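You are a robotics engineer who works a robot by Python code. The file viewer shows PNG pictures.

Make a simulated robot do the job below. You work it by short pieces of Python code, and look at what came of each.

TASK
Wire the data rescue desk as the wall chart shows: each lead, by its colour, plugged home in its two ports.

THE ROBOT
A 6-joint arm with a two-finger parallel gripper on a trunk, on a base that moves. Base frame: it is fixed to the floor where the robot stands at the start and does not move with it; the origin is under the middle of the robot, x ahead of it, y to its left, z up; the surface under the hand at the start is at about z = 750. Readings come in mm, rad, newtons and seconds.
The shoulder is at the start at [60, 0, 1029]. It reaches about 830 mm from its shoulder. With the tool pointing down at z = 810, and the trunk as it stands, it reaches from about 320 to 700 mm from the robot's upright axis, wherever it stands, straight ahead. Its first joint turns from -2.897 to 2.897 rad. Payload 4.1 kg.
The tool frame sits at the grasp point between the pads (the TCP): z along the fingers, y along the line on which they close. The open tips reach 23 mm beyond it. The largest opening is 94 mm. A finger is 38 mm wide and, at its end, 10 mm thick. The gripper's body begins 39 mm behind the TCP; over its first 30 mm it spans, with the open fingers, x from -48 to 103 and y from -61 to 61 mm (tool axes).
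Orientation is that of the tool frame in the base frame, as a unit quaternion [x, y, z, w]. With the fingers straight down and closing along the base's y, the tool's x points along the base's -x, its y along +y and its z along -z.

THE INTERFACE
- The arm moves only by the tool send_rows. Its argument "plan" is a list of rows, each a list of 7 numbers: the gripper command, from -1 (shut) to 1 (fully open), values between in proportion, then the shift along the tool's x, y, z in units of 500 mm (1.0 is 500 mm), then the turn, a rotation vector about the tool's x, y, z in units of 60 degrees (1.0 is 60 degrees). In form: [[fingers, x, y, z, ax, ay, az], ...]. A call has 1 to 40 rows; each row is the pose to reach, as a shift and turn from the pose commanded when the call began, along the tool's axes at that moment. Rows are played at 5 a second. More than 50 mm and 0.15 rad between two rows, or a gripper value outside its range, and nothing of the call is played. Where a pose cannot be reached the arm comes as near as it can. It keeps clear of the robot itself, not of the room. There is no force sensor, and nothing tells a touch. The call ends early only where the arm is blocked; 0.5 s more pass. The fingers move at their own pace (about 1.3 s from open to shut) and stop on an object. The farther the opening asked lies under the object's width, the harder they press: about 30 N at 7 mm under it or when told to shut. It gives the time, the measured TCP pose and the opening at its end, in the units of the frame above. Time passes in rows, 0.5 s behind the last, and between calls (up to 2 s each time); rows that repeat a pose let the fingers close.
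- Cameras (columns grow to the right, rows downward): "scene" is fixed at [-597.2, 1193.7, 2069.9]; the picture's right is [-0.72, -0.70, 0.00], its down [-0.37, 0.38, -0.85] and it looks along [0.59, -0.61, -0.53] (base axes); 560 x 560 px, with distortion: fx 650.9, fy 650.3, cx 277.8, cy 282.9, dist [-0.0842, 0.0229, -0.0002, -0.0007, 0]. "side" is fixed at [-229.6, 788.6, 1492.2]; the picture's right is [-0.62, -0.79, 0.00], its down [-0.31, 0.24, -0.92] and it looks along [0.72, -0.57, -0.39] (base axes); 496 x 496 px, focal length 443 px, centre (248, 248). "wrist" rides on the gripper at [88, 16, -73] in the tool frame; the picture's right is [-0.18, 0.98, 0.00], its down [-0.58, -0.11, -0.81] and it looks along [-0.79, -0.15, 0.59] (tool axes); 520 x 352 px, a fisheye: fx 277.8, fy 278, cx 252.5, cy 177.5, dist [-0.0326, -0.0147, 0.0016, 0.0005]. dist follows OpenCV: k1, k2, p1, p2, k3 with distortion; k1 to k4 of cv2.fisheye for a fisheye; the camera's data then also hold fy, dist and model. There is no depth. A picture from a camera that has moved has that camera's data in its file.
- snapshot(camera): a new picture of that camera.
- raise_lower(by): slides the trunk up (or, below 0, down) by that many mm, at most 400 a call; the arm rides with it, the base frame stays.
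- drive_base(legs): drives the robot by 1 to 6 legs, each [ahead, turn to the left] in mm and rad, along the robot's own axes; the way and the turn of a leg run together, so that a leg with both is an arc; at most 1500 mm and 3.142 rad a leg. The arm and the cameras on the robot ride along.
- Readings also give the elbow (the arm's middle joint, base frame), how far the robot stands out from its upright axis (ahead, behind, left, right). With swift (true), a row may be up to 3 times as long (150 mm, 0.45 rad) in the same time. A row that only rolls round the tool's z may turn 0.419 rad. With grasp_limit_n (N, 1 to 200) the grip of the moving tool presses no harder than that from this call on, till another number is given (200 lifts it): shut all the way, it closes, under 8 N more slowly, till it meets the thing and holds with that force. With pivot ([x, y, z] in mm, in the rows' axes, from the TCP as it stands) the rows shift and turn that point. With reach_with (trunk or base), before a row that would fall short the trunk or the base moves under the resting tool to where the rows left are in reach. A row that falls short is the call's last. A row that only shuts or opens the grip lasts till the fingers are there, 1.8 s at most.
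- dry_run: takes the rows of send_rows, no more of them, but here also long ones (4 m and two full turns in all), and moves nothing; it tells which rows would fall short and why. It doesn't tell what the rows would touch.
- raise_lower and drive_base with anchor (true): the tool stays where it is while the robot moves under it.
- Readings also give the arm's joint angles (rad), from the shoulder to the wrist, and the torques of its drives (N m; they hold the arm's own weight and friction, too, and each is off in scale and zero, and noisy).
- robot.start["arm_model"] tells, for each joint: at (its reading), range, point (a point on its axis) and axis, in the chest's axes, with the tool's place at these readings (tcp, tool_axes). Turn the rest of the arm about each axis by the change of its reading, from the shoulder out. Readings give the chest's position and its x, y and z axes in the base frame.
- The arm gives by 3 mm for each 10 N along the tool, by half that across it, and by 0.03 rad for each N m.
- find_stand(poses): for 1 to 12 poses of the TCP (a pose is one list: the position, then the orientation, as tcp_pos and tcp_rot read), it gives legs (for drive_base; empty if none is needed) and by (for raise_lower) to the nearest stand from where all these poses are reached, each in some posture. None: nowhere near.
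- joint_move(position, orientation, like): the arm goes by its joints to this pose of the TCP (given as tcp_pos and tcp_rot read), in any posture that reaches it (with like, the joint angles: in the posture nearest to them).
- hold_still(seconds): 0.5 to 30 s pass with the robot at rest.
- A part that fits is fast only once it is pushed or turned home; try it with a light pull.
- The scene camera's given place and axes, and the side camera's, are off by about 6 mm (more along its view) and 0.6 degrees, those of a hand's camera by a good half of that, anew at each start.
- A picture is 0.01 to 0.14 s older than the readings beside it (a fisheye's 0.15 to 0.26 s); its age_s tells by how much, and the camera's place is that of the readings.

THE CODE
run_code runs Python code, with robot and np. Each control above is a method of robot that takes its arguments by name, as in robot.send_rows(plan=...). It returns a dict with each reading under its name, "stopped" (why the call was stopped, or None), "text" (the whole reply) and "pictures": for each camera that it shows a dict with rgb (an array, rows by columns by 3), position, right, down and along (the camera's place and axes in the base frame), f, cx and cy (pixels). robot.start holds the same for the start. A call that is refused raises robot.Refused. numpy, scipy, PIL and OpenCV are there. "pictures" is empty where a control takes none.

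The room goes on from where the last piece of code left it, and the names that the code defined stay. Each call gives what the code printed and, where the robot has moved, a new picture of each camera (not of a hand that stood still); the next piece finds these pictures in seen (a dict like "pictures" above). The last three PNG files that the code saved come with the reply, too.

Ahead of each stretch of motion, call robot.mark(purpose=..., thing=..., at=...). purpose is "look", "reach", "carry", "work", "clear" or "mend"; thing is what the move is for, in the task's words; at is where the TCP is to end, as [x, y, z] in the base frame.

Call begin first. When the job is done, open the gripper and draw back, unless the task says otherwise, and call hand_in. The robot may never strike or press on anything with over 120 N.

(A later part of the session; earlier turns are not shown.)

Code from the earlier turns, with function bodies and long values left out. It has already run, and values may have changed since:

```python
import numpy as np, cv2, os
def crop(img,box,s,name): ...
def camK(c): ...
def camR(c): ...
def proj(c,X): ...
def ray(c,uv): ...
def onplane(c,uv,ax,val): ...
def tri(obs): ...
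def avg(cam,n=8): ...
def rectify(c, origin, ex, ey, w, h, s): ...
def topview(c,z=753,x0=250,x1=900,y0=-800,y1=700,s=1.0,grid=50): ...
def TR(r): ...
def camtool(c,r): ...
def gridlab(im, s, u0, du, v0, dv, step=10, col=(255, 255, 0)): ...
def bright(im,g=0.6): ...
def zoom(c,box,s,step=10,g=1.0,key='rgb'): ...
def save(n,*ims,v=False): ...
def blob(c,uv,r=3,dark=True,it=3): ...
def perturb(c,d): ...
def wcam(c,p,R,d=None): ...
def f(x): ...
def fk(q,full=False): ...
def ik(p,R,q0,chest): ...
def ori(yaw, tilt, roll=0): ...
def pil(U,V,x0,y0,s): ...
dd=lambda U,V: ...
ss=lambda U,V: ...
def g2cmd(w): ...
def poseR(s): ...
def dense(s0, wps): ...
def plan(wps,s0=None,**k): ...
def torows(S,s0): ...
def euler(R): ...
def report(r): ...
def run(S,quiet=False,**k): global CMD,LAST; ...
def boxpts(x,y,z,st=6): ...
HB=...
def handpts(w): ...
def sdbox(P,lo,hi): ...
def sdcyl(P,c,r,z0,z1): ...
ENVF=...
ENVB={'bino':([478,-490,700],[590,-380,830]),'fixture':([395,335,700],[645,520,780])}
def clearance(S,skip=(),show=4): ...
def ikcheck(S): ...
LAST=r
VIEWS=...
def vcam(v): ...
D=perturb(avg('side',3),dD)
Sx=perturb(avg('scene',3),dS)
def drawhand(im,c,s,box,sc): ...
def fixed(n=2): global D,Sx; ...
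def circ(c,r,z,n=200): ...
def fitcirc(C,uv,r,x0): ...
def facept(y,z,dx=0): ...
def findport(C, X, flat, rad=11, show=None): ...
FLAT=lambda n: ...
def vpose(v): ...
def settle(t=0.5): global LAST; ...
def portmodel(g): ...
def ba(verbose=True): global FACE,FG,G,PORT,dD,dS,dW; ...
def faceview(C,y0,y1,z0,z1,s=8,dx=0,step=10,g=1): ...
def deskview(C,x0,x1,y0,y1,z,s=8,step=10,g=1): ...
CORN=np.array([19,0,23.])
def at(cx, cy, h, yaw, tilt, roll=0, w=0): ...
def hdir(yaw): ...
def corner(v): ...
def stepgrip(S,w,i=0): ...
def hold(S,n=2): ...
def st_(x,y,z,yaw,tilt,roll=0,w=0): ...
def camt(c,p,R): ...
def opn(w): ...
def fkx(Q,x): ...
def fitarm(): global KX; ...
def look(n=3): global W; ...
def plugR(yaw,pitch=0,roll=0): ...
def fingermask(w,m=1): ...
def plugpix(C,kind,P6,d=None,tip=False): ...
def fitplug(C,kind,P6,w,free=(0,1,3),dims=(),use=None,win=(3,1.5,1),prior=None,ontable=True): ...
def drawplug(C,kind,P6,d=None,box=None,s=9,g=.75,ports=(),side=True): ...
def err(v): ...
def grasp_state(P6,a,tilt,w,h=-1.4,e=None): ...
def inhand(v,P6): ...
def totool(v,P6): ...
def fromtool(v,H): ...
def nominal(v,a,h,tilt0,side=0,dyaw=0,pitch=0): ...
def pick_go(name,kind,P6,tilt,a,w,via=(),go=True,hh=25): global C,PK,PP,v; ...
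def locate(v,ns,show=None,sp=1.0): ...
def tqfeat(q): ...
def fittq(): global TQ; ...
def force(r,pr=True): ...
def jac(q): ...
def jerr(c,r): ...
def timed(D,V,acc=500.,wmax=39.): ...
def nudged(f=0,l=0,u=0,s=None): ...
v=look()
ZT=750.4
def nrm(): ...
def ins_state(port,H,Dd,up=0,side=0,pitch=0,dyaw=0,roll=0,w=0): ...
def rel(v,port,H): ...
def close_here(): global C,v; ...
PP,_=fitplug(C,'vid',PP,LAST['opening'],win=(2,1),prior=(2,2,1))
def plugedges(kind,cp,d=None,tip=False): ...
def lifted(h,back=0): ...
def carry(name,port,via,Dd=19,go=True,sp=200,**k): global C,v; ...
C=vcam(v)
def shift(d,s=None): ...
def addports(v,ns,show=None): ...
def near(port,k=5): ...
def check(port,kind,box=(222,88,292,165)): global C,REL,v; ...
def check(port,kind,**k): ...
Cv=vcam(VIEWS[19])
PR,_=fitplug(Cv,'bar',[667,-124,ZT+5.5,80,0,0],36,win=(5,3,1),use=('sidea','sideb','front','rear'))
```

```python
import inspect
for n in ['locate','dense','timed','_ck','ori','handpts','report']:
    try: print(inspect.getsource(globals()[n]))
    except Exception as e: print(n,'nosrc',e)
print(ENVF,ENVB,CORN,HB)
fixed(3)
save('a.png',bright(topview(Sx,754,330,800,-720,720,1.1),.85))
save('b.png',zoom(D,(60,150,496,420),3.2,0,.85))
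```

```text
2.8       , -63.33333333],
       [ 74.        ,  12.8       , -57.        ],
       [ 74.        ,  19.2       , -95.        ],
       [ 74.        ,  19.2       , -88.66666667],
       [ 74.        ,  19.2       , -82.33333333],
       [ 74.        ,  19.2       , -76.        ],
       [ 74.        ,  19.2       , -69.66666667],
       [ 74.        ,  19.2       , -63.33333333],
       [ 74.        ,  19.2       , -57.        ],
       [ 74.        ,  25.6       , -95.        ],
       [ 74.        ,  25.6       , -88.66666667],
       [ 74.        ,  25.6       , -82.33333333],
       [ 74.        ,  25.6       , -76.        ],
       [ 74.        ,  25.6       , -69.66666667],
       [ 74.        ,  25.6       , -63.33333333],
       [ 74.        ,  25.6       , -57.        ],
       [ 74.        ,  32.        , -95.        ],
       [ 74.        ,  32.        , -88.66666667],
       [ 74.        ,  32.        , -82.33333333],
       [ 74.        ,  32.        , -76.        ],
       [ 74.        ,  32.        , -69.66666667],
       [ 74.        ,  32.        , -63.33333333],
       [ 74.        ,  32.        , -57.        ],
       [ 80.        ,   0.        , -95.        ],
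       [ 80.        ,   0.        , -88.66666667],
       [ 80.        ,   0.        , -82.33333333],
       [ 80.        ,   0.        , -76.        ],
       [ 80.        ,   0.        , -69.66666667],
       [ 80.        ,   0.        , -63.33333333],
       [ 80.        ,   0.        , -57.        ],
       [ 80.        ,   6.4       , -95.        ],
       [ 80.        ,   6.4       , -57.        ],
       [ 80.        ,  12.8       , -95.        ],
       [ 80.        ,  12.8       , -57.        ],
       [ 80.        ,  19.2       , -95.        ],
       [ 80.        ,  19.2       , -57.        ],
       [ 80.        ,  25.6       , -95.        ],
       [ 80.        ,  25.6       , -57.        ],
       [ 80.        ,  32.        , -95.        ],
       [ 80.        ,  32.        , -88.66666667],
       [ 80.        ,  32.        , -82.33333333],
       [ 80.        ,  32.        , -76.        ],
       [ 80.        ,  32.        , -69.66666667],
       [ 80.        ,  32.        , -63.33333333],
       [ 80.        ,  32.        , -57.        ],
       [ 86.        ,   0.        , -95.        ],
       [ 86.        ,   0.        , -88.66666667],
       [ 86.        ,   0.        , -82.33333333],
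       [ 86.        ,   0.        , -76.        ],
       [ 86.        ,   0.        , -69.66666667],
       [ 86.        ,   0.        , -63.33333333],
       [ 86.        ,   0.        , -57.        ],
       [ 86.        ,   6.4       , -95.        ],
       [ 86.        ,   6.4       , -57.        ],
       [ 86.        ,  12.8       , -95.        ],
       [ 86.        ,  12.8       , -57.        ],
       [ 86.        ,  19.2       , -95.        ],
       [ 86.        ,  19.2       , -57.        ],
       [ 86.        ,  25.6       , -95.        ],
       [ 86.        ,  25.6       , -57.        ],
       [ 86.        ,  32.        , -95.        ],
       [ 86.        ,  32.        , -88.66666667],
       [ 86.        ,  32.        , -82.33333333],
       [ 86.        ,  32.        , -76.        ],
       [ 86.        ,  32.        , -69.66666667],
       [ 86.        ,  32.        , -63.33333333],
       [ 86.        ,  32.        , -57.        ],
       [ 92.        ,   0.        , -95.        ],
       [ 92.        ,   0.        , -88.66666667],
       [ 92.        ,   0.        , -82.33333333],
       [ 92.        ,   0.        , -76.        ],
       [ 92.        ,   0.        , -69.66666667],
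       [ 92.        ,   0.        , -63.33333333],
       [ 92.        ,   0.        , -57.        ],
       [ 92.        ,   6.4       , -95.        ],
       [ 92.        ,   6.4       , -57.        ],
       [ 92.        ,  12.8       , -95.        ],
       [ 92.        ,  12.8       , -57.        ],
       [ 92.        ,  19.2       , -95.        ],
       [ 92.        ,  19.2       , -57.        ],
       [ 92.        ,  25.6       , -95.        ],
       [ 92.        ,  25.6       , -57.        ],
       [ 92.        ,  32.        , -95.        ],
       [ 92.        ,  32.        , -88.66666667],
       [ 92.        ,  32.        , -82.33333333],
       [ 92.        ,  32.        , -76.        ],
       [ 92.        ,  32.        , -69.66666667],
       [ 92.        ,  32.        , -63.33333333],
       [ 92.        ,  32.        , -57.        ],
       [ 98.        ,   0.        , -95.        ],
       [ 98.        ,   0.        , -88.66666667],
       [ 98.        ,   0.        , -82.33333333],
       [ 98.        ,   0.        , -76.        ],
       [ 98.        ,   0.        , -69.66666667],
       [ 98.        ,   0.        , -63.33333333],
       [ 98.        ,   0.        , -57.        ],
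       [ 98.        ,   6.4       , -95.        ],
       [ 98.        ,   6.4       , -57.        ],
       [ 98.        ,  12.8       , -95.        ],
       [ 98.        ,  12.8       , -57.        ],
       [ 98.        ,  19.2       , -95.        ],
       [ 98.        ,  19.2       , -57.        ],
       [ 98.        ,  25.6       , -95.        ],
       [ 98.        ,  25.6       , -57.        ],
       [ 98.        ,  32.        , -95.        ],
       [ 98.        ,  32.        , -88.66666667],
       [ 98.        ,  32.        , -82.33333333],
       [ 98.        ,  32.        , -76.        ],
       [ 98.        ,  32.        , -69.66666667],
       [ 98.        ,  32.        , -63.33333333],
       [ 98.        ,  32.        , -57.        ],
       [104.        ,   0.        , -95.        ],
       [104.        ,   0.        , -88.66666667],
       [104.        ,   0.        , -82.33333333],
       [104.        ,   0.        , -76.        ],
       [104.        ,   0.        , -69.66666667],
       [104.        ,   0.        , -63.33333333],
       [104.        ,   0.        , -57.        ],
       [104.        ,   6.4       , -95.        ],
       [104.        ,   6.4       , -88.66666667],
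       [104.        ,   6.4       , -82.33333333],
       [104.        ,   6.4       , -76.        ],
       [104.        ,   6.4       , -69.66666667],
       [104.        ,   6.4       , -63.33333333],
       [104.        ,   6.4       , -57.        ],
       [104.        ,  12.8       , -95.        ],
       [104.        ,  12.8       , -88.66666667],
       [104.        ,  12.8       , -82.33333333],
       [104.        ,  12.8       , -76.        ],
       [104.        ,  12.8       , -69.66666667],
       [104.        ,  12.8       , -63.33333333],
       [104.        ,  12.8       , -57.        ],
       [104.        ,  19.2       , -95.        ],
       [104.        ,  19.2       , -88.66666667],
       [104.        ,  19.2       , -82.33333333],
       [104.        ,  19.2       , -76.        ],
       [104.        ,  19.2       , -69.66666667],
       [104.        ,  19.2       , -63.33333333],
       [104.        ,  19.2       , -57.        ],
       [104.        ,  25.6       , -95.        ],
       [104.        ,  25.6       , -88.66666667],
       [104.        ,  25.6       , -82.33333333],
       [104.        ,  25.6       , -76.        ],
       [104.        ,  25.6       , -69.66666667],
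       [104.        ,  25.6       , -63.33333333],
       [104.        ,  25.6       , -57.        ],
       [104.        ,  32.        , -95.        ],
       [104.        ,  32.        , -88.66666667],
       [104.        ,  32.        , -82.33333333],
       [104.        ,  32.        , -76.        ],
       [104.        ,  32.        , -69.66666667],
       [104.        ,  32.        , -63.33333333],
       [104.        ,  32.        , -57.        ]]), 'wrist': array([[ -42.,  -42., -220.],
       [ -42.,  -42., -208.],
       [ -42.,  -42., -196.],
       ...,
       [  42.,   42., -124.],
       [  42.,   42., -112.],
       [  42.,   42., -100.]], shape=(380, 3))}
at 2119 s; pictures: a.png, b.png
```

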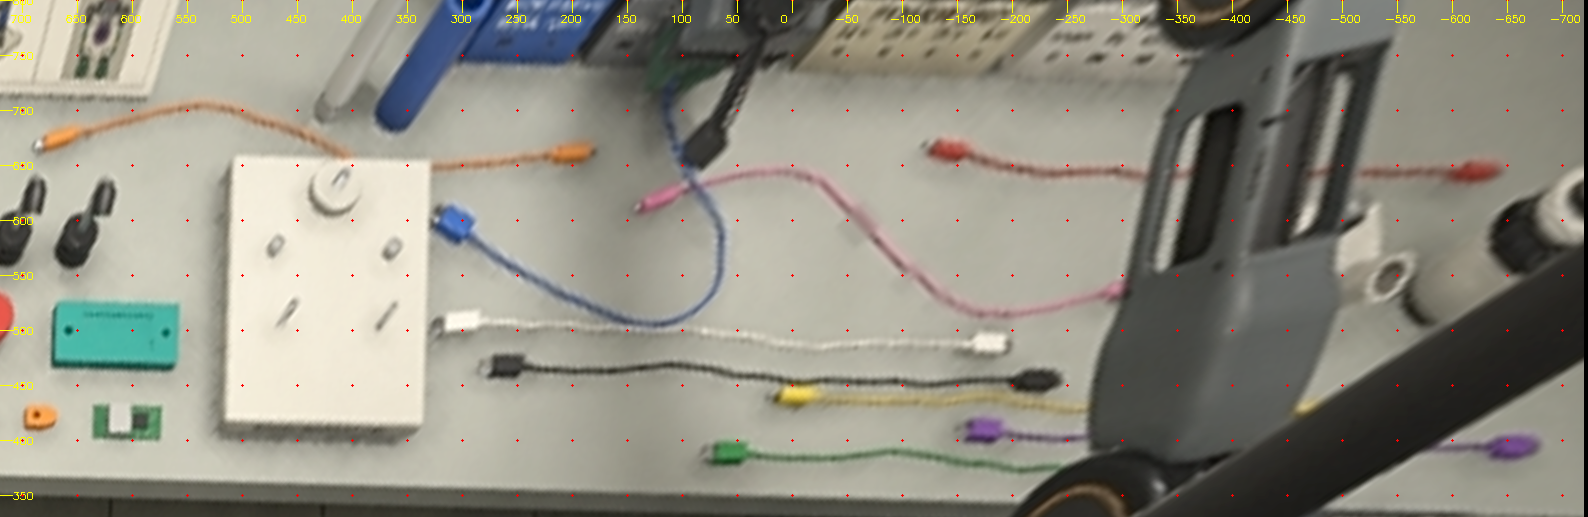

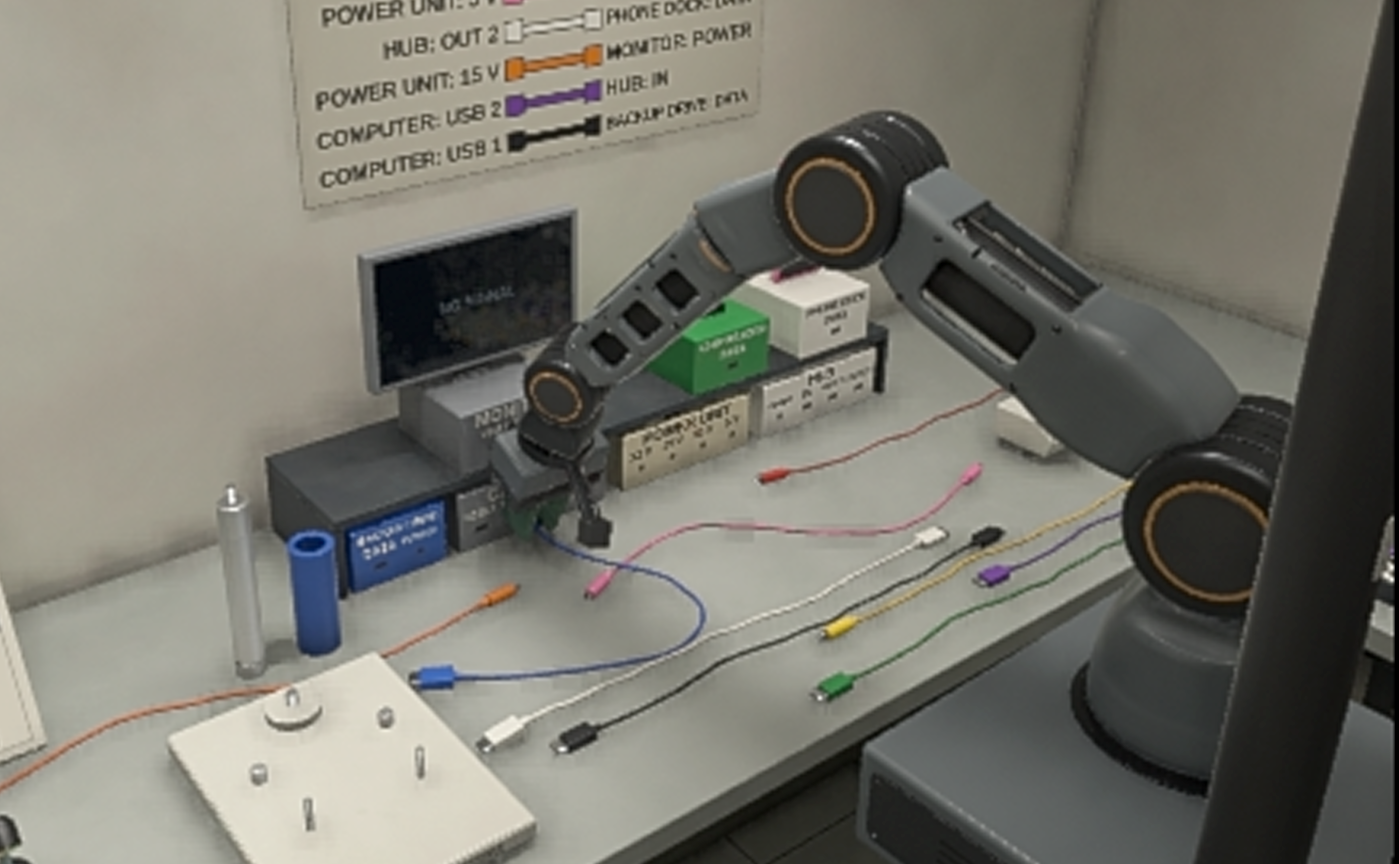

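```python
print(ENVF,ENVB,CORN); print({k:(h.min(0),h.max(0)) for k,h in handpts(26).items()})
```

```text
{'shelf': ([-4, -386, 820], [145, 314, 831]), 'monbase': ([2, 63, 831], [120, 185, 893]), 'screen': ([60, 5, 895], [85, 238, 1045]), 'chip': ([2, -200, 831], [120, -97, 895]), 'dock': ([2, -348, 831], [120, -243, 895]), 'phone': ([50, -335, 890], [80, -255, 1045]), 'lower': ([0, -386, 700], [145, 314, 821])} {'bino': ([478, -490, 700], [590, -380, 830]), 'fixture': ([385, 347, 700], [645, 530, 778])} [19.  0. 23.]
{'rail': (array([-27., -47., -96.]), array([ 27.,  47., -39.])), 'bulge': (array([-48., -16., -82.]), array([-27.,  16., -47.])), 'cam': (array([ 74.,   0., -95.]), array([104.,  32., -57.])), 'wrist': (array([ -42.,  -42., -220.]), array([  42.,   42., -100.])), 'finger': (array([-19., -27., -39.]), array([19., 27., 23.]))}
at 2119 s; pictures: none, as the robot has not moved
```

```python
robot.mark(purpose='clear',thing='blue lead',at=lifted(30,10)[:3].tolist())
run([opn(26)],quiet=True)
via=[(lifted(34,12),110,14),(st_(672,10,845,35,22.7,0,26),200,40)]
S=pick_go('red lead','bar',PR,22.7,37,26,via=via,go=False)
pick_go('red lead','bar',PR,22.7,37,26,via=via)
fixed(2); save('b.png',zoom(D,(150,260,330,380),6,0,.85))
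```

```text
clear: [(('finger', 'table'), -1.7, 14), (('finger', 'lower'), 7.3, 0), (('bulge', 'monbase'), 8.6, 0), (('finger', 'shelf'), 13.6, 1)] rows 15
ik err 0.0 qmin [-0.24  0.75  1.24 -0.26  0.35 -2.07] qmax [0.4  1.08 1.66 0.61 0.98 0.49] maxstep [0.07 0.06 0.09 0.21 0.09 0.37]
clear: [(('finger', 'table'), -1.7, 14), (('finger', 'lower'), 7.3, 0), (('bulge', 'monbase'), 8.6, 0), (('finger', 'shelf'), 13.6, 1)] rows 15
ik err 0.0 qmin [-0.24  0.75  1.24 -0.26  0.35 -2.07] qmax [0.4  1.08 1.66 0.61 0.98 0.49] maxstep [0.07 0.06 0.09 0.21 0.09 0.37]
t 2124.1 stopped None | tcp [ 657.6 -149.9  778.1] [77.78 22.45  0.11] open 25.8 | read-cmd [-0.9  1.   0.8] [-0.21 -0.25  0.11] | q [ 0.396  1.072  1.253  0.48   0.953 -2.063] tq [  0.27 -18.1   -5.86   0.14   0.12   0.03]
view 31 cam-cmd [-1.7  2.1  1.2] fk-cmd [-1.3  1.9  1.4] [-0.11 -0.16  0.16]
plug [ 663.74 -124.81  755.9    79.2     0.      0.  ] {} {'sidea': (12, -0.21), 'sideb': (12, 0.11), 'rear': (14, 0.19), 'front': (14, -0.15)}
a 33.73 side -1.38 h 5.81 corner z 750.09
at 2124 s; pictures: scene, wrist, side, a.png, b.png
```

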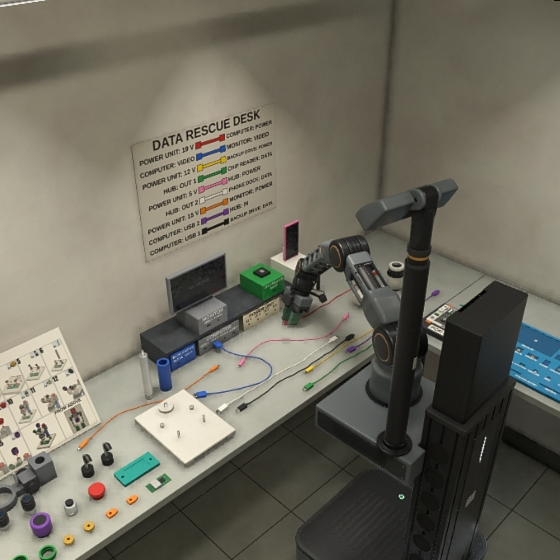

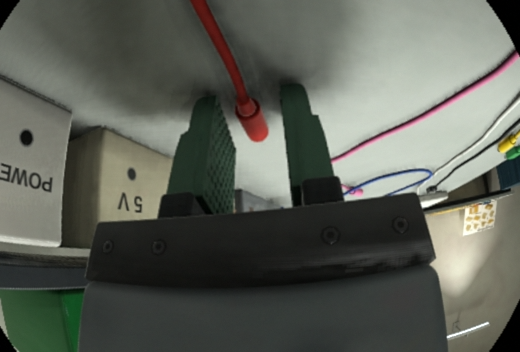

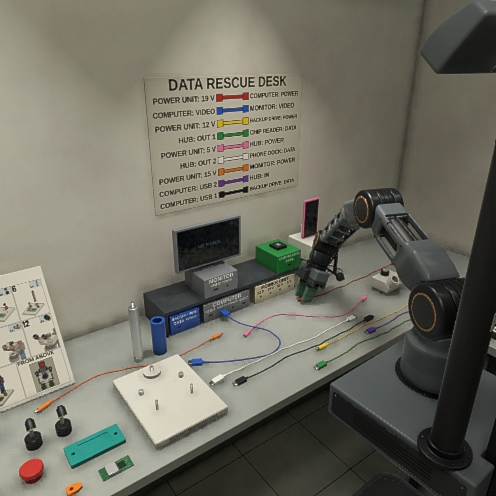

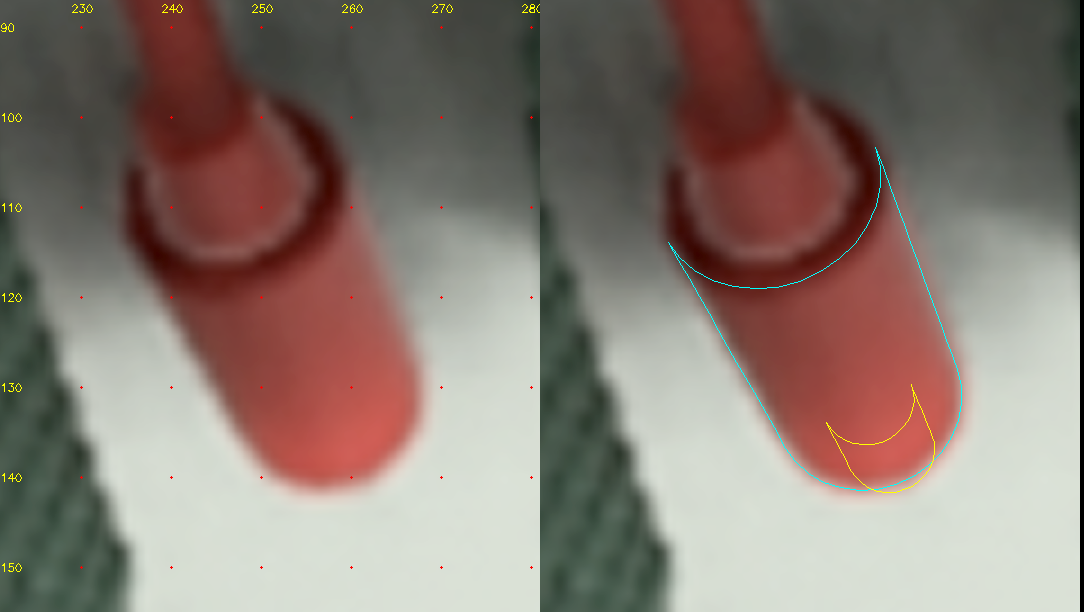

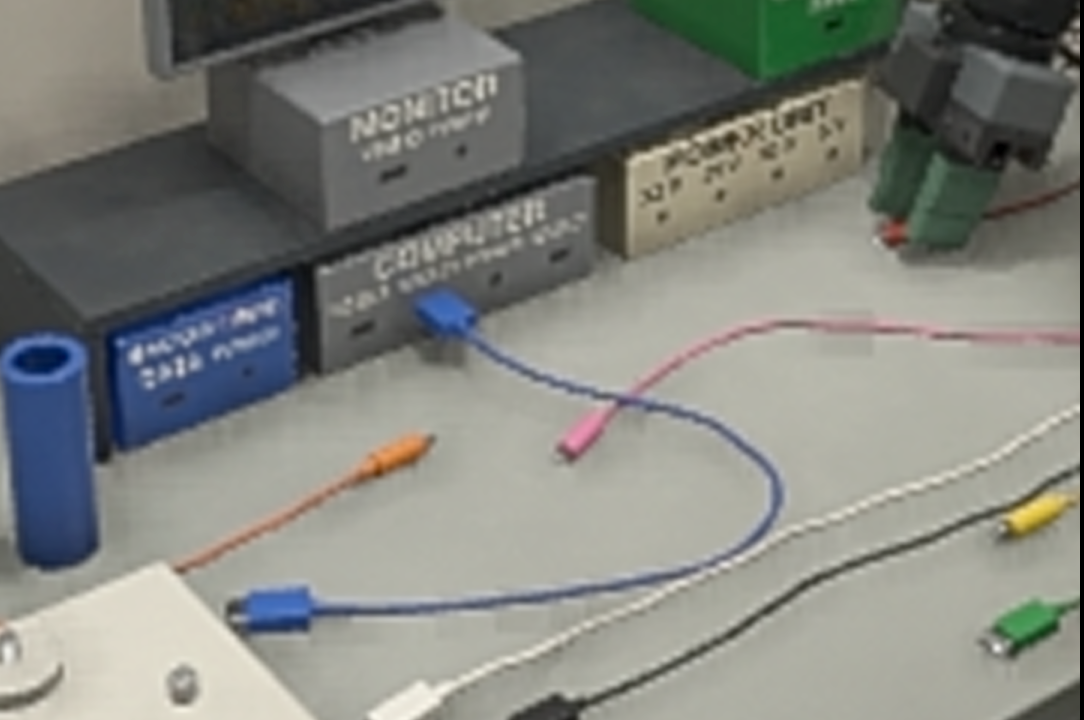

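```python
robot.mark(purpose='reach',thing='red lead',at=nudged(-3.2,-1.3)[:3].tolist())
run([nudged(-3.2,-1.3)],quiet=True); close_here()
P7,_=fitplug(C,'bar',np.r_[PP[:3],euler(vpose(v)[1])[0],0,0],LAST['opening'],win=(3,1.5,1)); inhand(v,P7)
save('a.png',drawplug(C,'bar',P7,s=9))
```

```text
t 2126.0 stopped None | tcp [ 658.4 -154.8  778.2] [7.792e+01 2.254e+01 1.000e-02] open 10.1 | read-cmd [-0.8 -0.5  0.9] [-0.07 -0.16  0.01] | q [ 0.401  1.079  1.239  0.476  0.958 -2.065] tq [  0.31 -17.28  -5.05  -0.02   0.39  -0.02]
view 32 cam-cmd [-0.8  0.6  0.7] fk-cmd [-0.6  1.5  1.1] [-0.04 -0.26 -0.02]
plug [ 663.74 -126.02  755.9    75.82    0.      0.  ] {} {'sideb': (8, -0.14), 'rear': (6, 0.09), 'front': (5, -0.18)}
a 36.07 side 0.51 h 6.06 corner z 749.84
at 2126 s; pictures: scene, wrist, side, a.png
```

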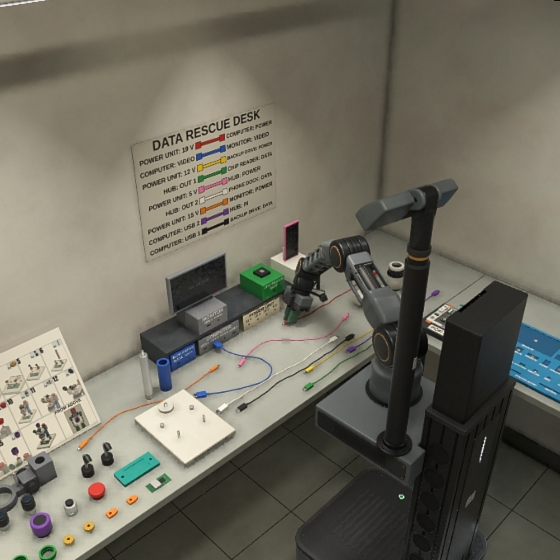

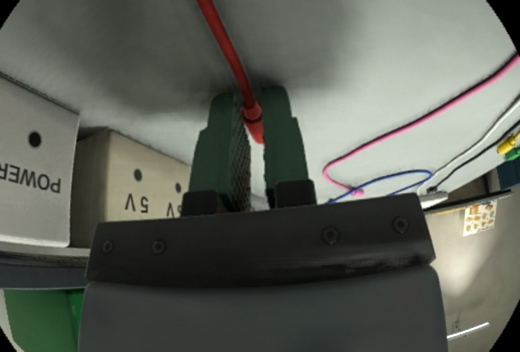

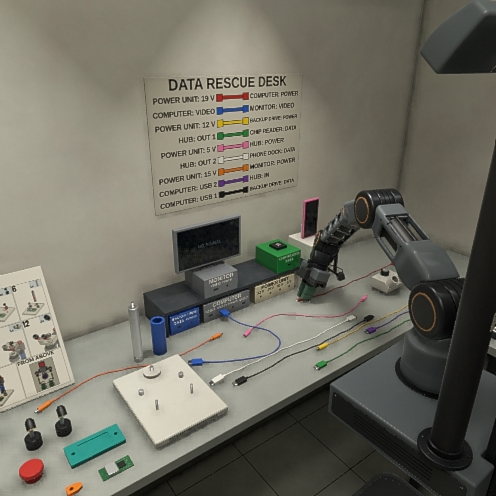

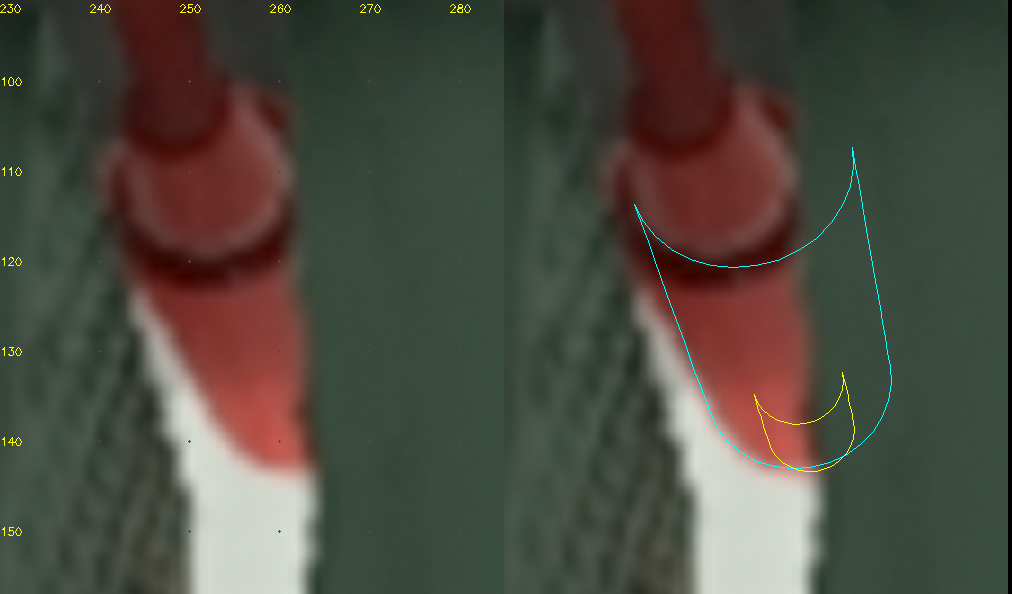

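```python
HOLD=nominal(v,36.1,6.1,22.5)
via=[(nudged(8,0,24),100,12),(st_(668,0,806,45,22.5),170,40)]
S=carry('red lead','C_PWR',via,Dd=17,go=False)
carry('red lead','C_PWR',via,Dd=17,sp=150)
locate(v,near('C_PWR')); C=vcam(v); REL=rel(v,'C_PWR',HOLD); force(LAST)
save('a.png',drawplug(C,'bar',fromtool(v,HOLD),box=(222,88,292,165),s=9,g=.55,ports=['C_PWR']))
fixed(2); save('b.png',zoom(D,(150,260,400,400),5,0,.85))
```

```text
clear: [(('finger', 'table'), 5.3, 0), (('finger', 'lower'), 18.1, 14), (('bulge', 'monbase'), 20.1, 14), (('rail', 'shelf'), 20.8, 0)] rows 15
ik err 0.0 qmin [-0.17  0.82  1.24 -0.26  0.24 -2.06] qmax [0.4  1.07 1.69 0.65 0.97 0.44] maxstep [0.07 0.05 0.09 0.26 0.11 0.4 ]
clear: [(('finger', 'table'), 5.4, 0), (('finger', 'lower'), 18.1, 14), (('bulge', 'monbase'), 20.1, 14), (('rail', 'shelf'), 20.8, 0)] rows 15
ik err 0.0 qmin [-0.17  0.82  1.24 -0.26  0.24 -2.06] qmax [0.4  1.07 1.69 0.65 0.97 0.44] maxstep [0.07 0.05 0.09 0.25 0.11 0.41]
t 2129.9 stopped None | tcp [694.2  86.5 793.4] [-1.66 22.85 -0.13] open 10.1 | read-cmd [-0.4  0.5 -0.3] [-0.09  0.35 -0.13] | q [-0.175  0.897  1.559 -0.267  0.304  0.442] tq [  0.07 -17.69  -6.13  -0.18  -0.44   0.  ]
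view 33 cam-cmd [ 0.1  0.3 -0.2] fk-cmd [0.1 0.8 0.5] [ 0.01  0.36 -0.07]
C_VID x | C_USBb x | C_USBa [1.13 0.57] | M_PWR x | M_VID x | PU1 [1.29 0.88] | BD_PWR [1.26 0.39] | PU2 [1.58 0.95] | 
located: dp [-0.15 -1.18 -0.64] dr [ 0.05  0.   -0.03] res px [0.0, 0.0, 0.0, -0.1, -0.1, 0.2, -0.1, -0.1]
tip rel. port: along -7.93 left -0.44 up 0.11 | yaw -0.02 pitch 0.36 roll -0.01
force on hand ~ [ 0.   0.1 -0.5] res [ 0.07 -0.28 -0.12  0.   -0.02]
at 2130 s; pictures: scene, wrist, side, a.png, b.png
```

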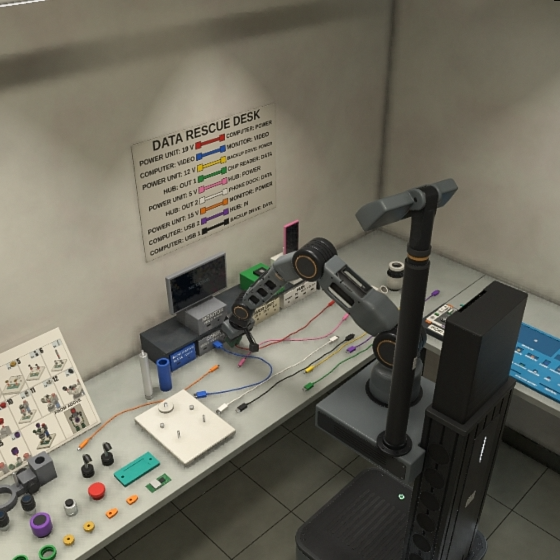

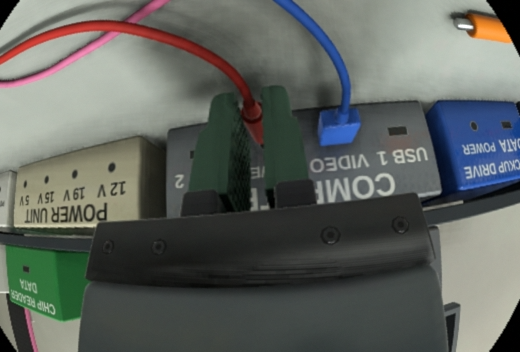

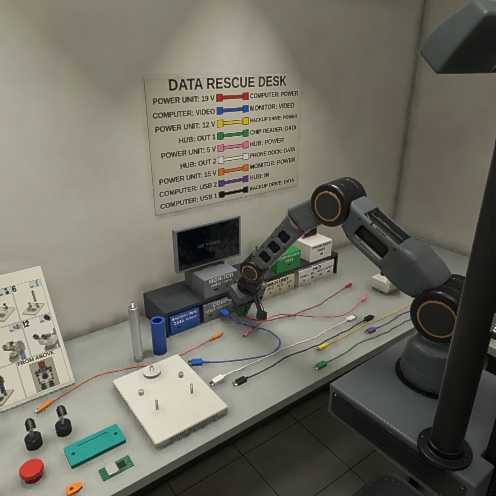

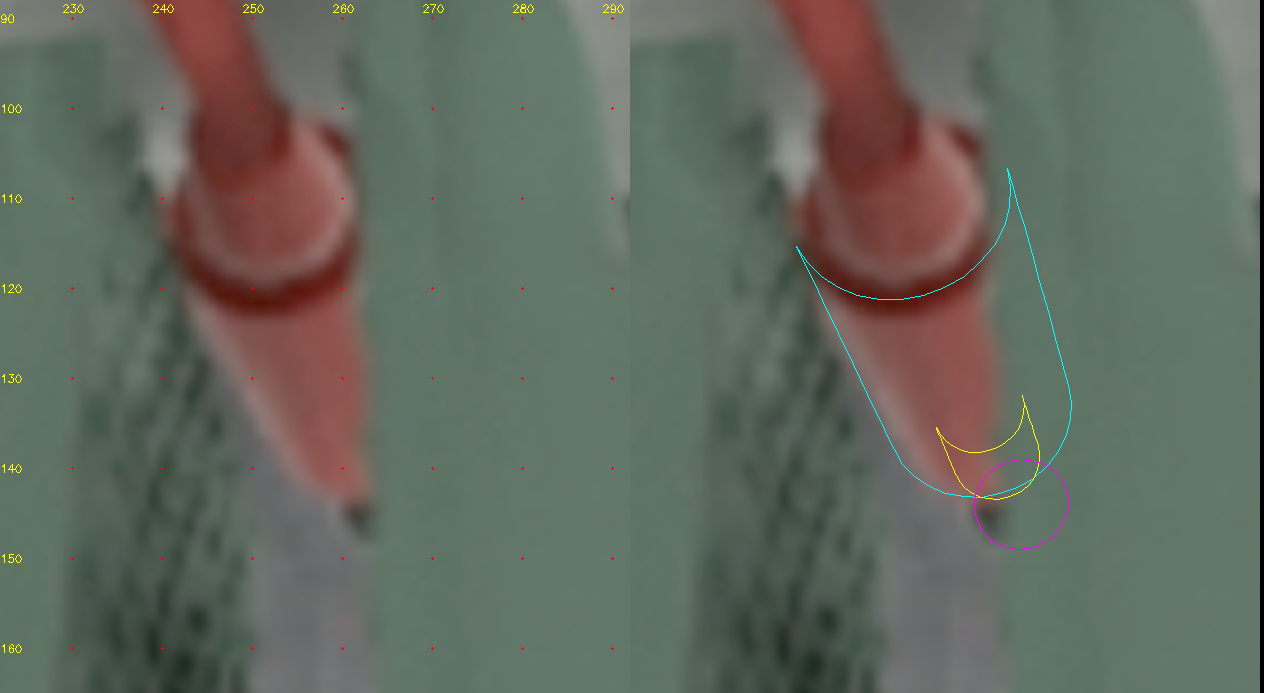

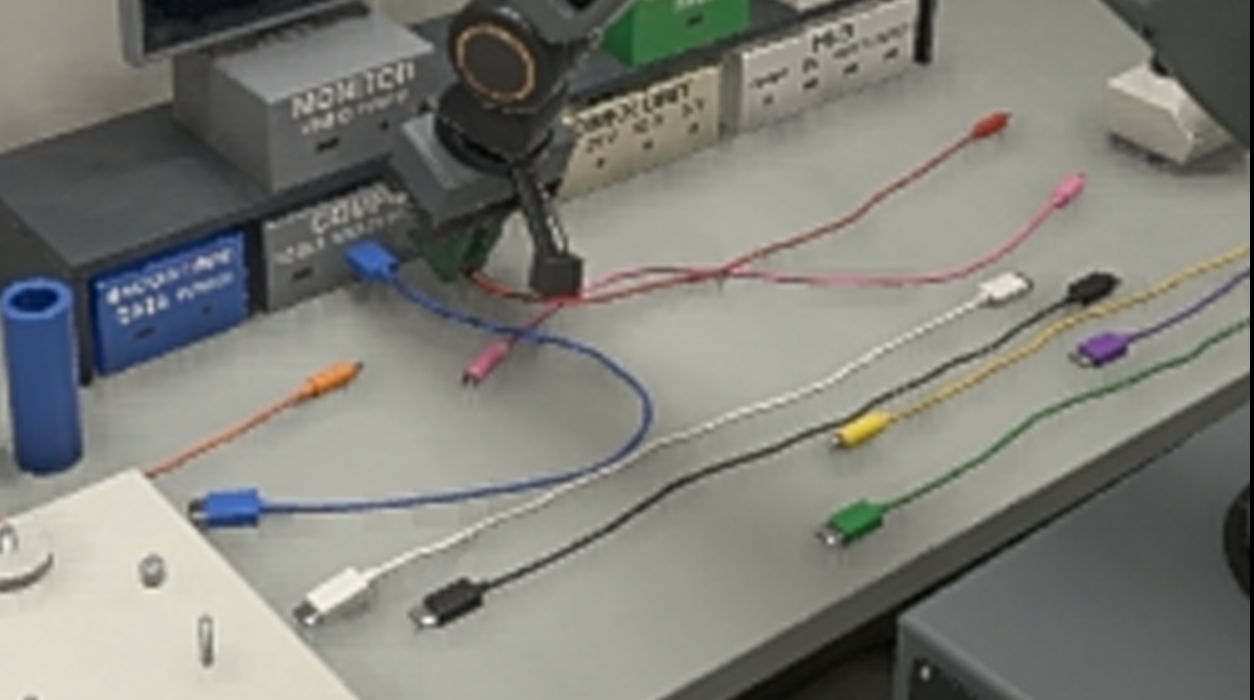

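```python
def redness(img):
    im=img.astype(np.float32); return im[...,0]-.5*(im[...,1]+im[...,2])
ims=[]
for i in (32,33):
    Cc=vcam(VIEWS[i]); im=zoom(Cc,(234,94,272,152),14,0,.6)
    for n,e in plugpix(Cc,'bar',fromtool(VIEWS[i],HOLD),None,True): cv2.polylines(im,[np.round((e-[234,94])*14).astype(np.int32)],False,(0,255,255),1)
    ims.append(gridlab(im,14,234,1,94,1,5))
save('a.png',*ims)
for i in (32,33):
    im=VIEWS[i]['c']['rgbf']
    print(i)
    for r in (114,122,126,130,134,138,141):
        row=im[r,236:266]; print(r,np.round(row[:,0]-row[:,1]).astype(int).tolist())
```

```text
32
114 [-13, -12, -11, -6, 2, 13, 23, 28, 32, 37, 42, 46, 50, 53, 55, 56, 56, 55, 55, 55, 55, 54, 50, 43, 32, 19, 4, -7, -13, -15]
122 [-13, -13, -12, -11, -10, -7, 1, 13, 29, 40, 45, 45, 43, 40, 38, 37, 37, 38, 39, 41, 45, 49, 55, 57, 51, 32, 9, -8, -14, -15]
126 [-12, -11, -11, -11, -10, -10, -8, -3, 6, 19, 36, 51, 62, 68, 71, 72, 72, 73, 74, 74, 73, 73, 73, 71, 66, 53, 32, 8, -7, -14]
130 [-11, -10, -10, -10, -10, -9, -8, -7, -5, -3, 1, 10, 25, 44, 60, 69, 73, 74, 75, 76, 77, 78, 78, 78, 77, 69, 50, 22, -2, -13]
134 [-11, -11, -10, -9, -9, -9, -9, -7, -6, -5, -5, -4, -2, 7, 23, 47, 67, 81, 87, 90, 91, 94, 96, 95, 92, 80, 56, 24, -1, -13]
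138 [-13, -12, -11, -10, -9, -9, -9, -8, -6, -5, -5, -6, -7, -8, -6, 4, 23, 49, 75, 93, 102, 107, 109, 109, 104, 89, 60, 26, 1, -12]
141 [-13, -12, -11, -10, -10, -9, -8, -7, -5, -5, -4, -5, -6, -7, -8, -8, -5, 4, 19, 42, 66, 86, 102, 111, 114, 107, 84, 49, 13, -7]
33
114 [-14, -13, -11, -5, 6, 17, 27, 30, 29, 30, 31, 33, 36, 39, 43, 45, 46, 48, 49, 52, 53, 52, 49, 44, 35, 24, 9, -5, -14, -17]
122 [-13, -13, -12, -12, -11, -8, -1, 9, 19, 28, 33, 34, 34, 34, 34, 34, 35, 37, 40, 44, 47, 52, 55, 56, 47, 28, 4, -11, -17, -19]
126 [-14, -14, -14, -12, -11, -9, -9, -6, -1, 7, 18, 28, 34, 38, 40, 42, 44, 45, 48, 50, 53, 55, 57, 57, 53, 41, 22, 2, -11, -16]
130 [-13, -13, -13, -11, -10, -9, -8, -7, -6, -5, -2, 5, 14, 24, 33, 37, 40, 41, 42, 45, 47, 51, 53, 55, 54, 49, 33, 11, -7, -16]
134 [-10, -9, -9, -11, -10, -9, -9, -9, -8, -7, -6, -5, -2, 3, 12, 22, 30, 37, 40, 43, 46, 49, 53, 55, 54, 48, 31, 8, -9, -17]
138 [-11, -10, -9, -9, -9, -9, -10, -10, -11, -11, -11, -9, -7, -5, -2, 2, 10, 21, 33, 42, 48, 52, 55, 57, 53, 40, 20, 1, -12, -16]
141 [-9, -9, -8, -9, -9, -10, -10, -10, -10, -11, -11, -11, -10, -7, -5, -3, -1, 4, 12, 23, 33, 42, 50, 56, 57, 50, 34, 12, -6, -15]
at 2130 s; pictures: a.png
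```

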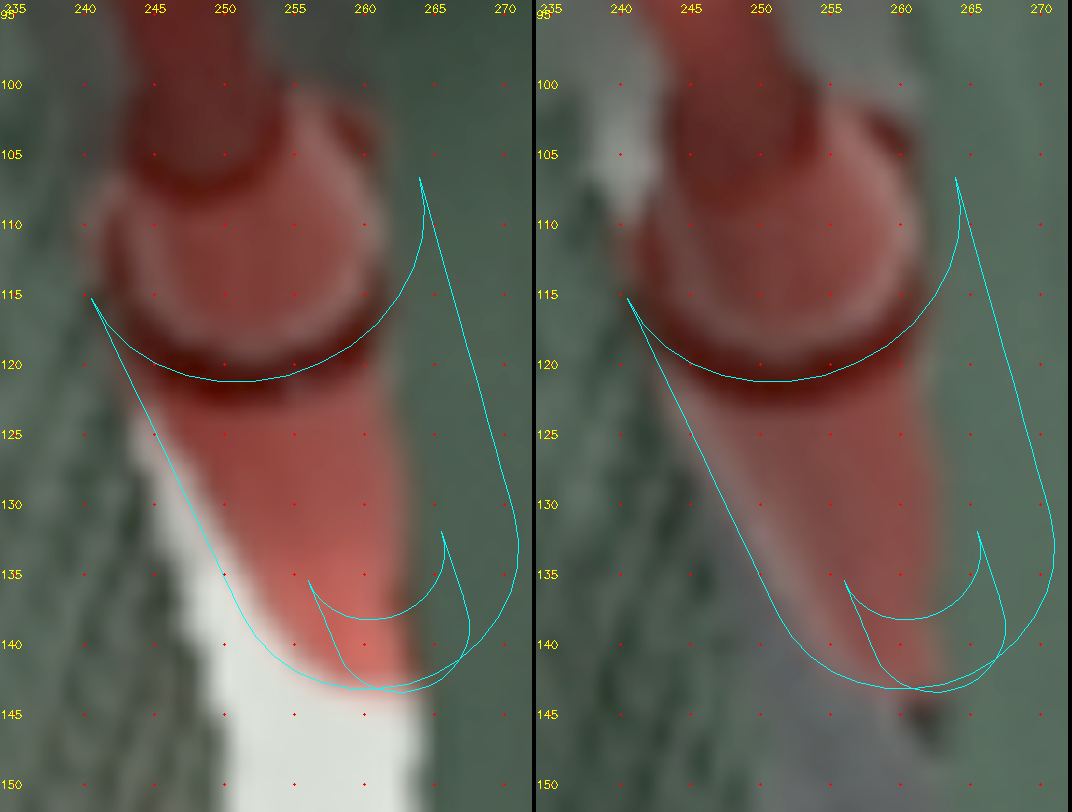

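```python
HOLD=nominal(v,37.1,6.1,22.5,side=0.3); REL=rel(v,'C_PWR',HOLD)
def enter(port,kind,to=4,sp=25):
    a=shift([min(2.5,max(0,-REL[0]-2)),-REL[1],-REL[2]]); b=shift([to-REL[0],-REL[1],-REL[2]])
    robot.mark(purpose='work',thing=PK['name'],at=shift([9.4-REL[0],-REL[1],-REL[2]])[:3].tolist())
    run(plan([(a,sp,1),(b,sp,0)]),quiet=True); check(port,kind)
enter('C_PWR','bar')
```

```text
tip rel. port: along -6.93 left -0.14 up 0.12 | yaw -0.02 pitch 0.36 roll -0.01
t 2131.3 stopped None | tcp [703.6  85.8 793.8] [-1.55 22.15 -0.16] open 10.1 | read-cmd [-1.9 -0.   0.2] [ 0.02 -0.35 -0.16] | q [-0.171  0.922  1.506 -0.234  0.34   0.405] tq [  0.44 -19.16  -7.97  -0.29  -1.16   0.  ]
view 34 cam-cmd [-2.3 -0.1  0.6] fk-cmd [-1.6  0.5  0.1] [-0.04 -0.19 -0.15]
C_VID x | C_USBb x | C_USBa [0.13 0.17] | M_PWR x | M_VID x | PU1 [1.15 0.47] | BD_PWR [0.02 0.01] | PU2 [1.6  0.55] | 
located: dp [-0.73 -0.47  0.01] dr [ 0.05 -0.   -0.03] res px [0.1, 0.0, 0.0, -0.1, -0.1, 0.2, -0.1, -0.1]
tip rel. port: along 1.53 left 0.33 up -0.17 | yaw -0.07 pitch -0.2 roll -0.1
force on hand ~ [-4.5  0.1 -0.6] res [ 0.44 -1.44 -1.83 -0.1  -0.75]
at 2131 s; pictures: scene, wrist, side, a.png
```

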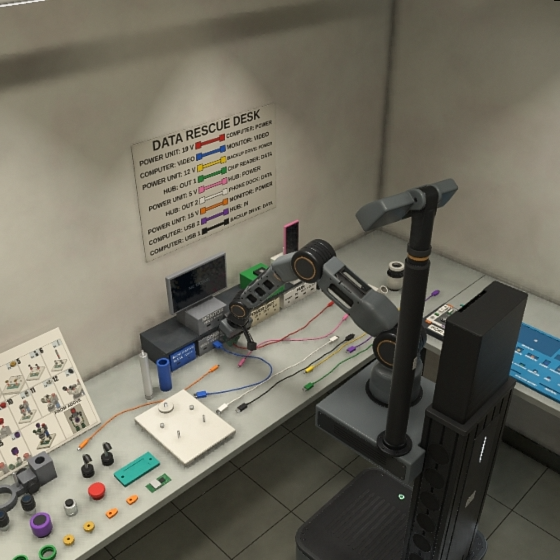

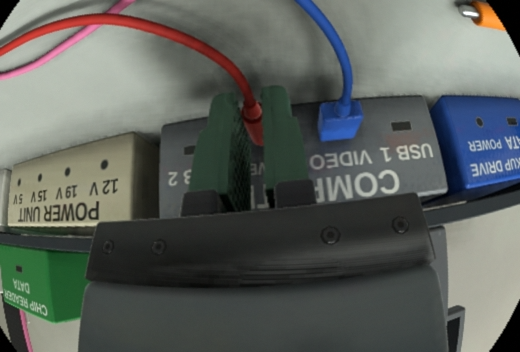

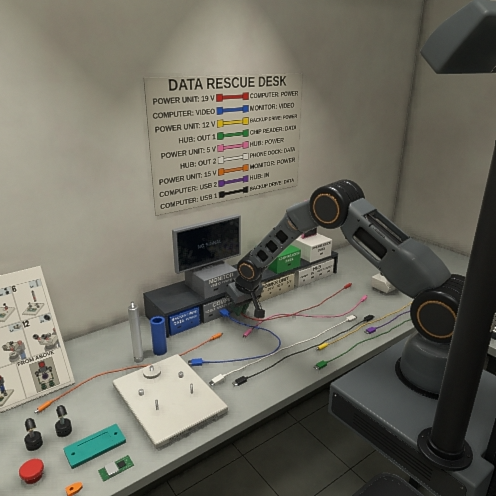

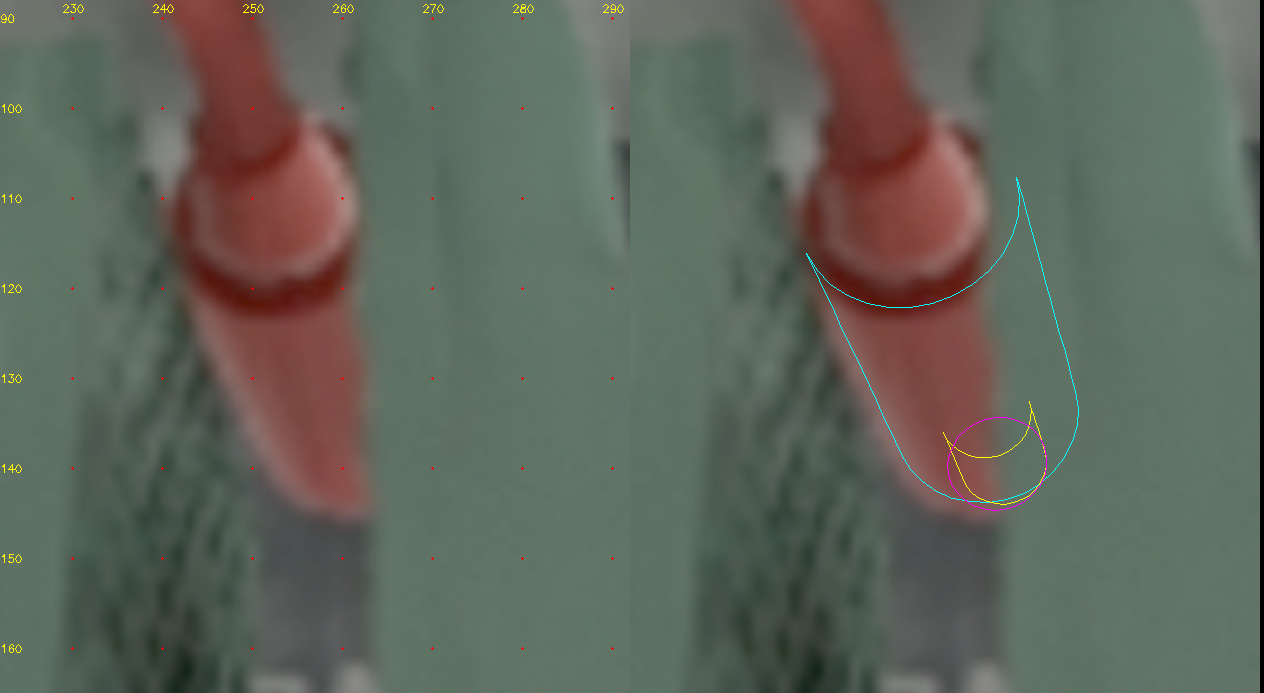

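```python
run(plan([(shift([6,-.3,.3]),20,0)]),quiet=True); check('C_PWR','bar')
fixed(2); save('b.png',zoom(D,(205,290,265,335),14,0,.7))
```

```text
t 2132.8 stopped None | tcp [706.6  84.9 794.6] [-1.8  22.02 -0.23] open 10.0 | read-cmd [-4.9 -0.5  0.7] [-0.22 -0.48 -0.23] | q [-0.171  0.932  1.48  -0.222  0.361  0.393] tq [  0.54 -19.83  -9.73  -0.24  -1.99  -0.07]
view 35 cam-cmd [-4.   2.2  1.1] fk-cmd [-3.3  1.7  0.7] [-0.1  -0.5  -0.21]
C_VID x | C_USBb x | C_USBa [0.68 0.79] | M_PWR x | M_VID x | PU1 [1.9  0.93] | BD_PWR [0.42 0.69] | PU2 [2.29 1.  ] | 
located: dp [-0.88 -1.07 -0.48] dr [ 0.02  0.   -0.02] res px [0.0, 0.0, -0.0, -0.0, -0.1, 0.1, -0.1, -0.1]
tip rel. port: along 5.57 left 0.46 up 0.06 | yaw -0.12 pitch -0.5 roll -0.19
force on hand ~ [-9.9 -0.7  0.7] res [ 0.54 -1.97 -3.52 -0.05 -1.58]
at 2133 s; pictures: scene, wrist, side, a.png, b.png
```

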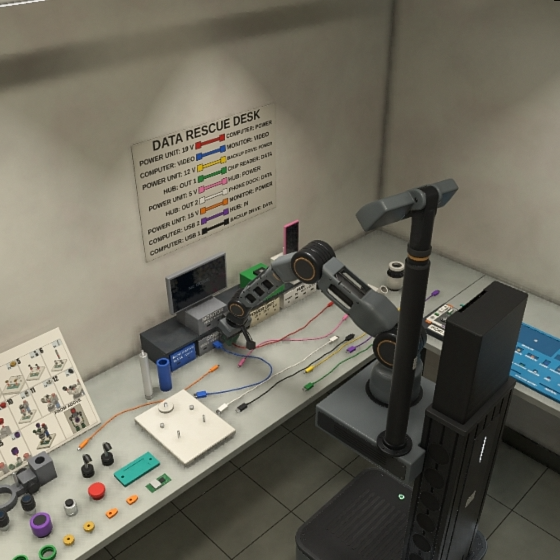

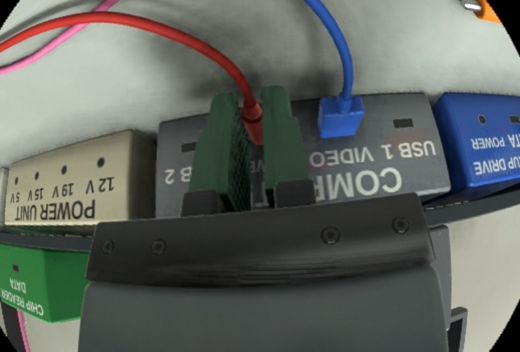

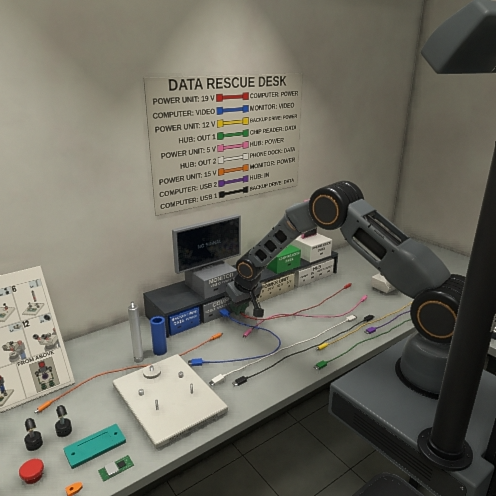

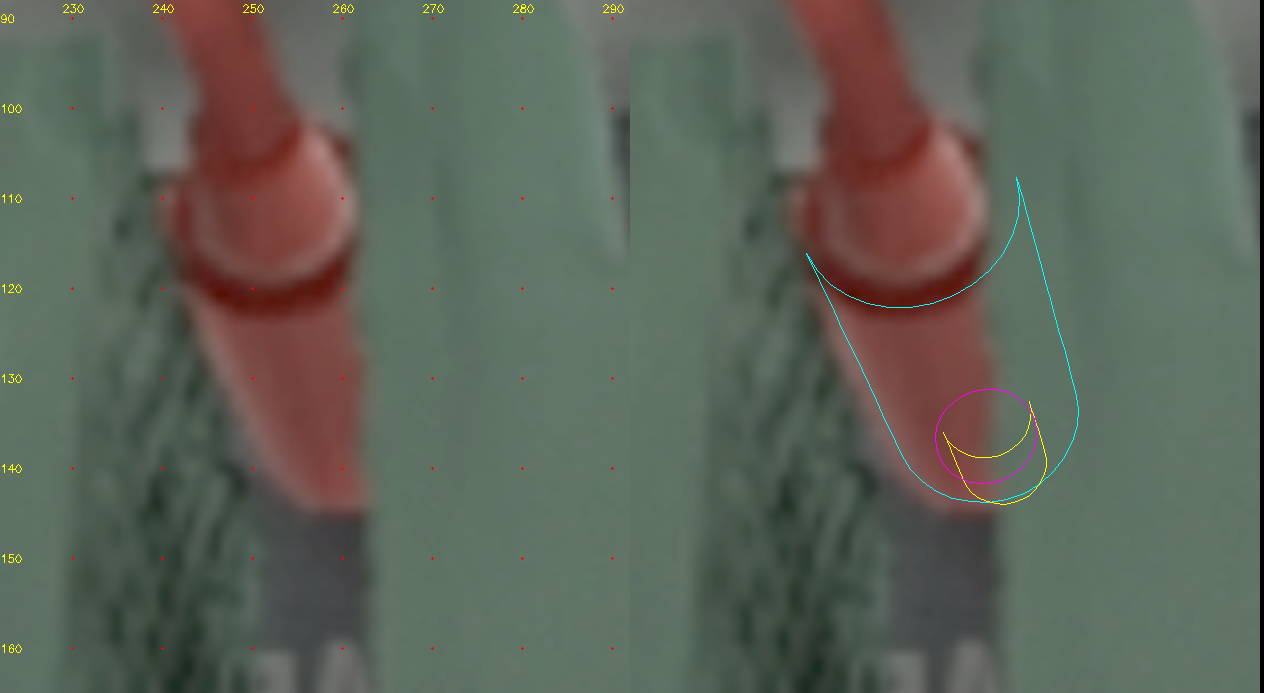

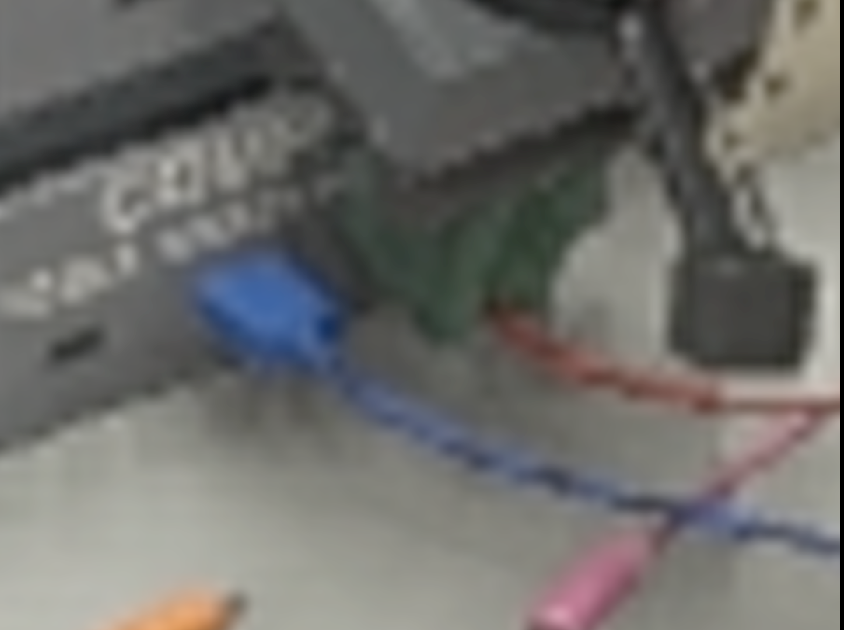

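```python
run(plan([(shift([6,0,0]),20,0)]),quiet=True); check('C_PWR','bar')
```

```text
t 2133.8 stopped None | tcp [710.   86.2 794.7] [-1.77 21.45 -0.13] open 10.1 | read-cmd [-7.5  1.   0.8] [-0.2  -1.05 -0.13] | q [-0.168  0.944  1.456 -0.202  0.382  0.372] tq [  1.67 -21.17 -12.62  -0.54  -3.19  -0.05]
view 36 cam-cmd [-6.9  2.5 -0.2] fk-cmd [-6.2  1.1 -0.3] [-0.17 -1.1  -0.18]
C_VID x | C_USBb x | C_USBa [-0.38  0.02] | M_PWR x | M_VID x | PU1 [ 1.31 -0.14] | BD_PWR [-0.99  0.02] | PU2 [ 1.68 -0.13] | 
located: dp [-1.2  -0.19  0.57] dr [-0.02  0.    0.01] res px [-0.0, -0.1, -0.0, 0.1, 0.0, -0.0, -0.0, 0.0]
tip rel. port: along 8.07 left 0.66 up -0.23 | yaw -0.17 pitch -1.1 roll -0.2
force on hand ~ [-18.5   0.1   2. ] res [ 1.67 -3.18 -6.37 -0.35 -2.79]
at 2134 s; pictures: scene, wrist, side, a.png
```

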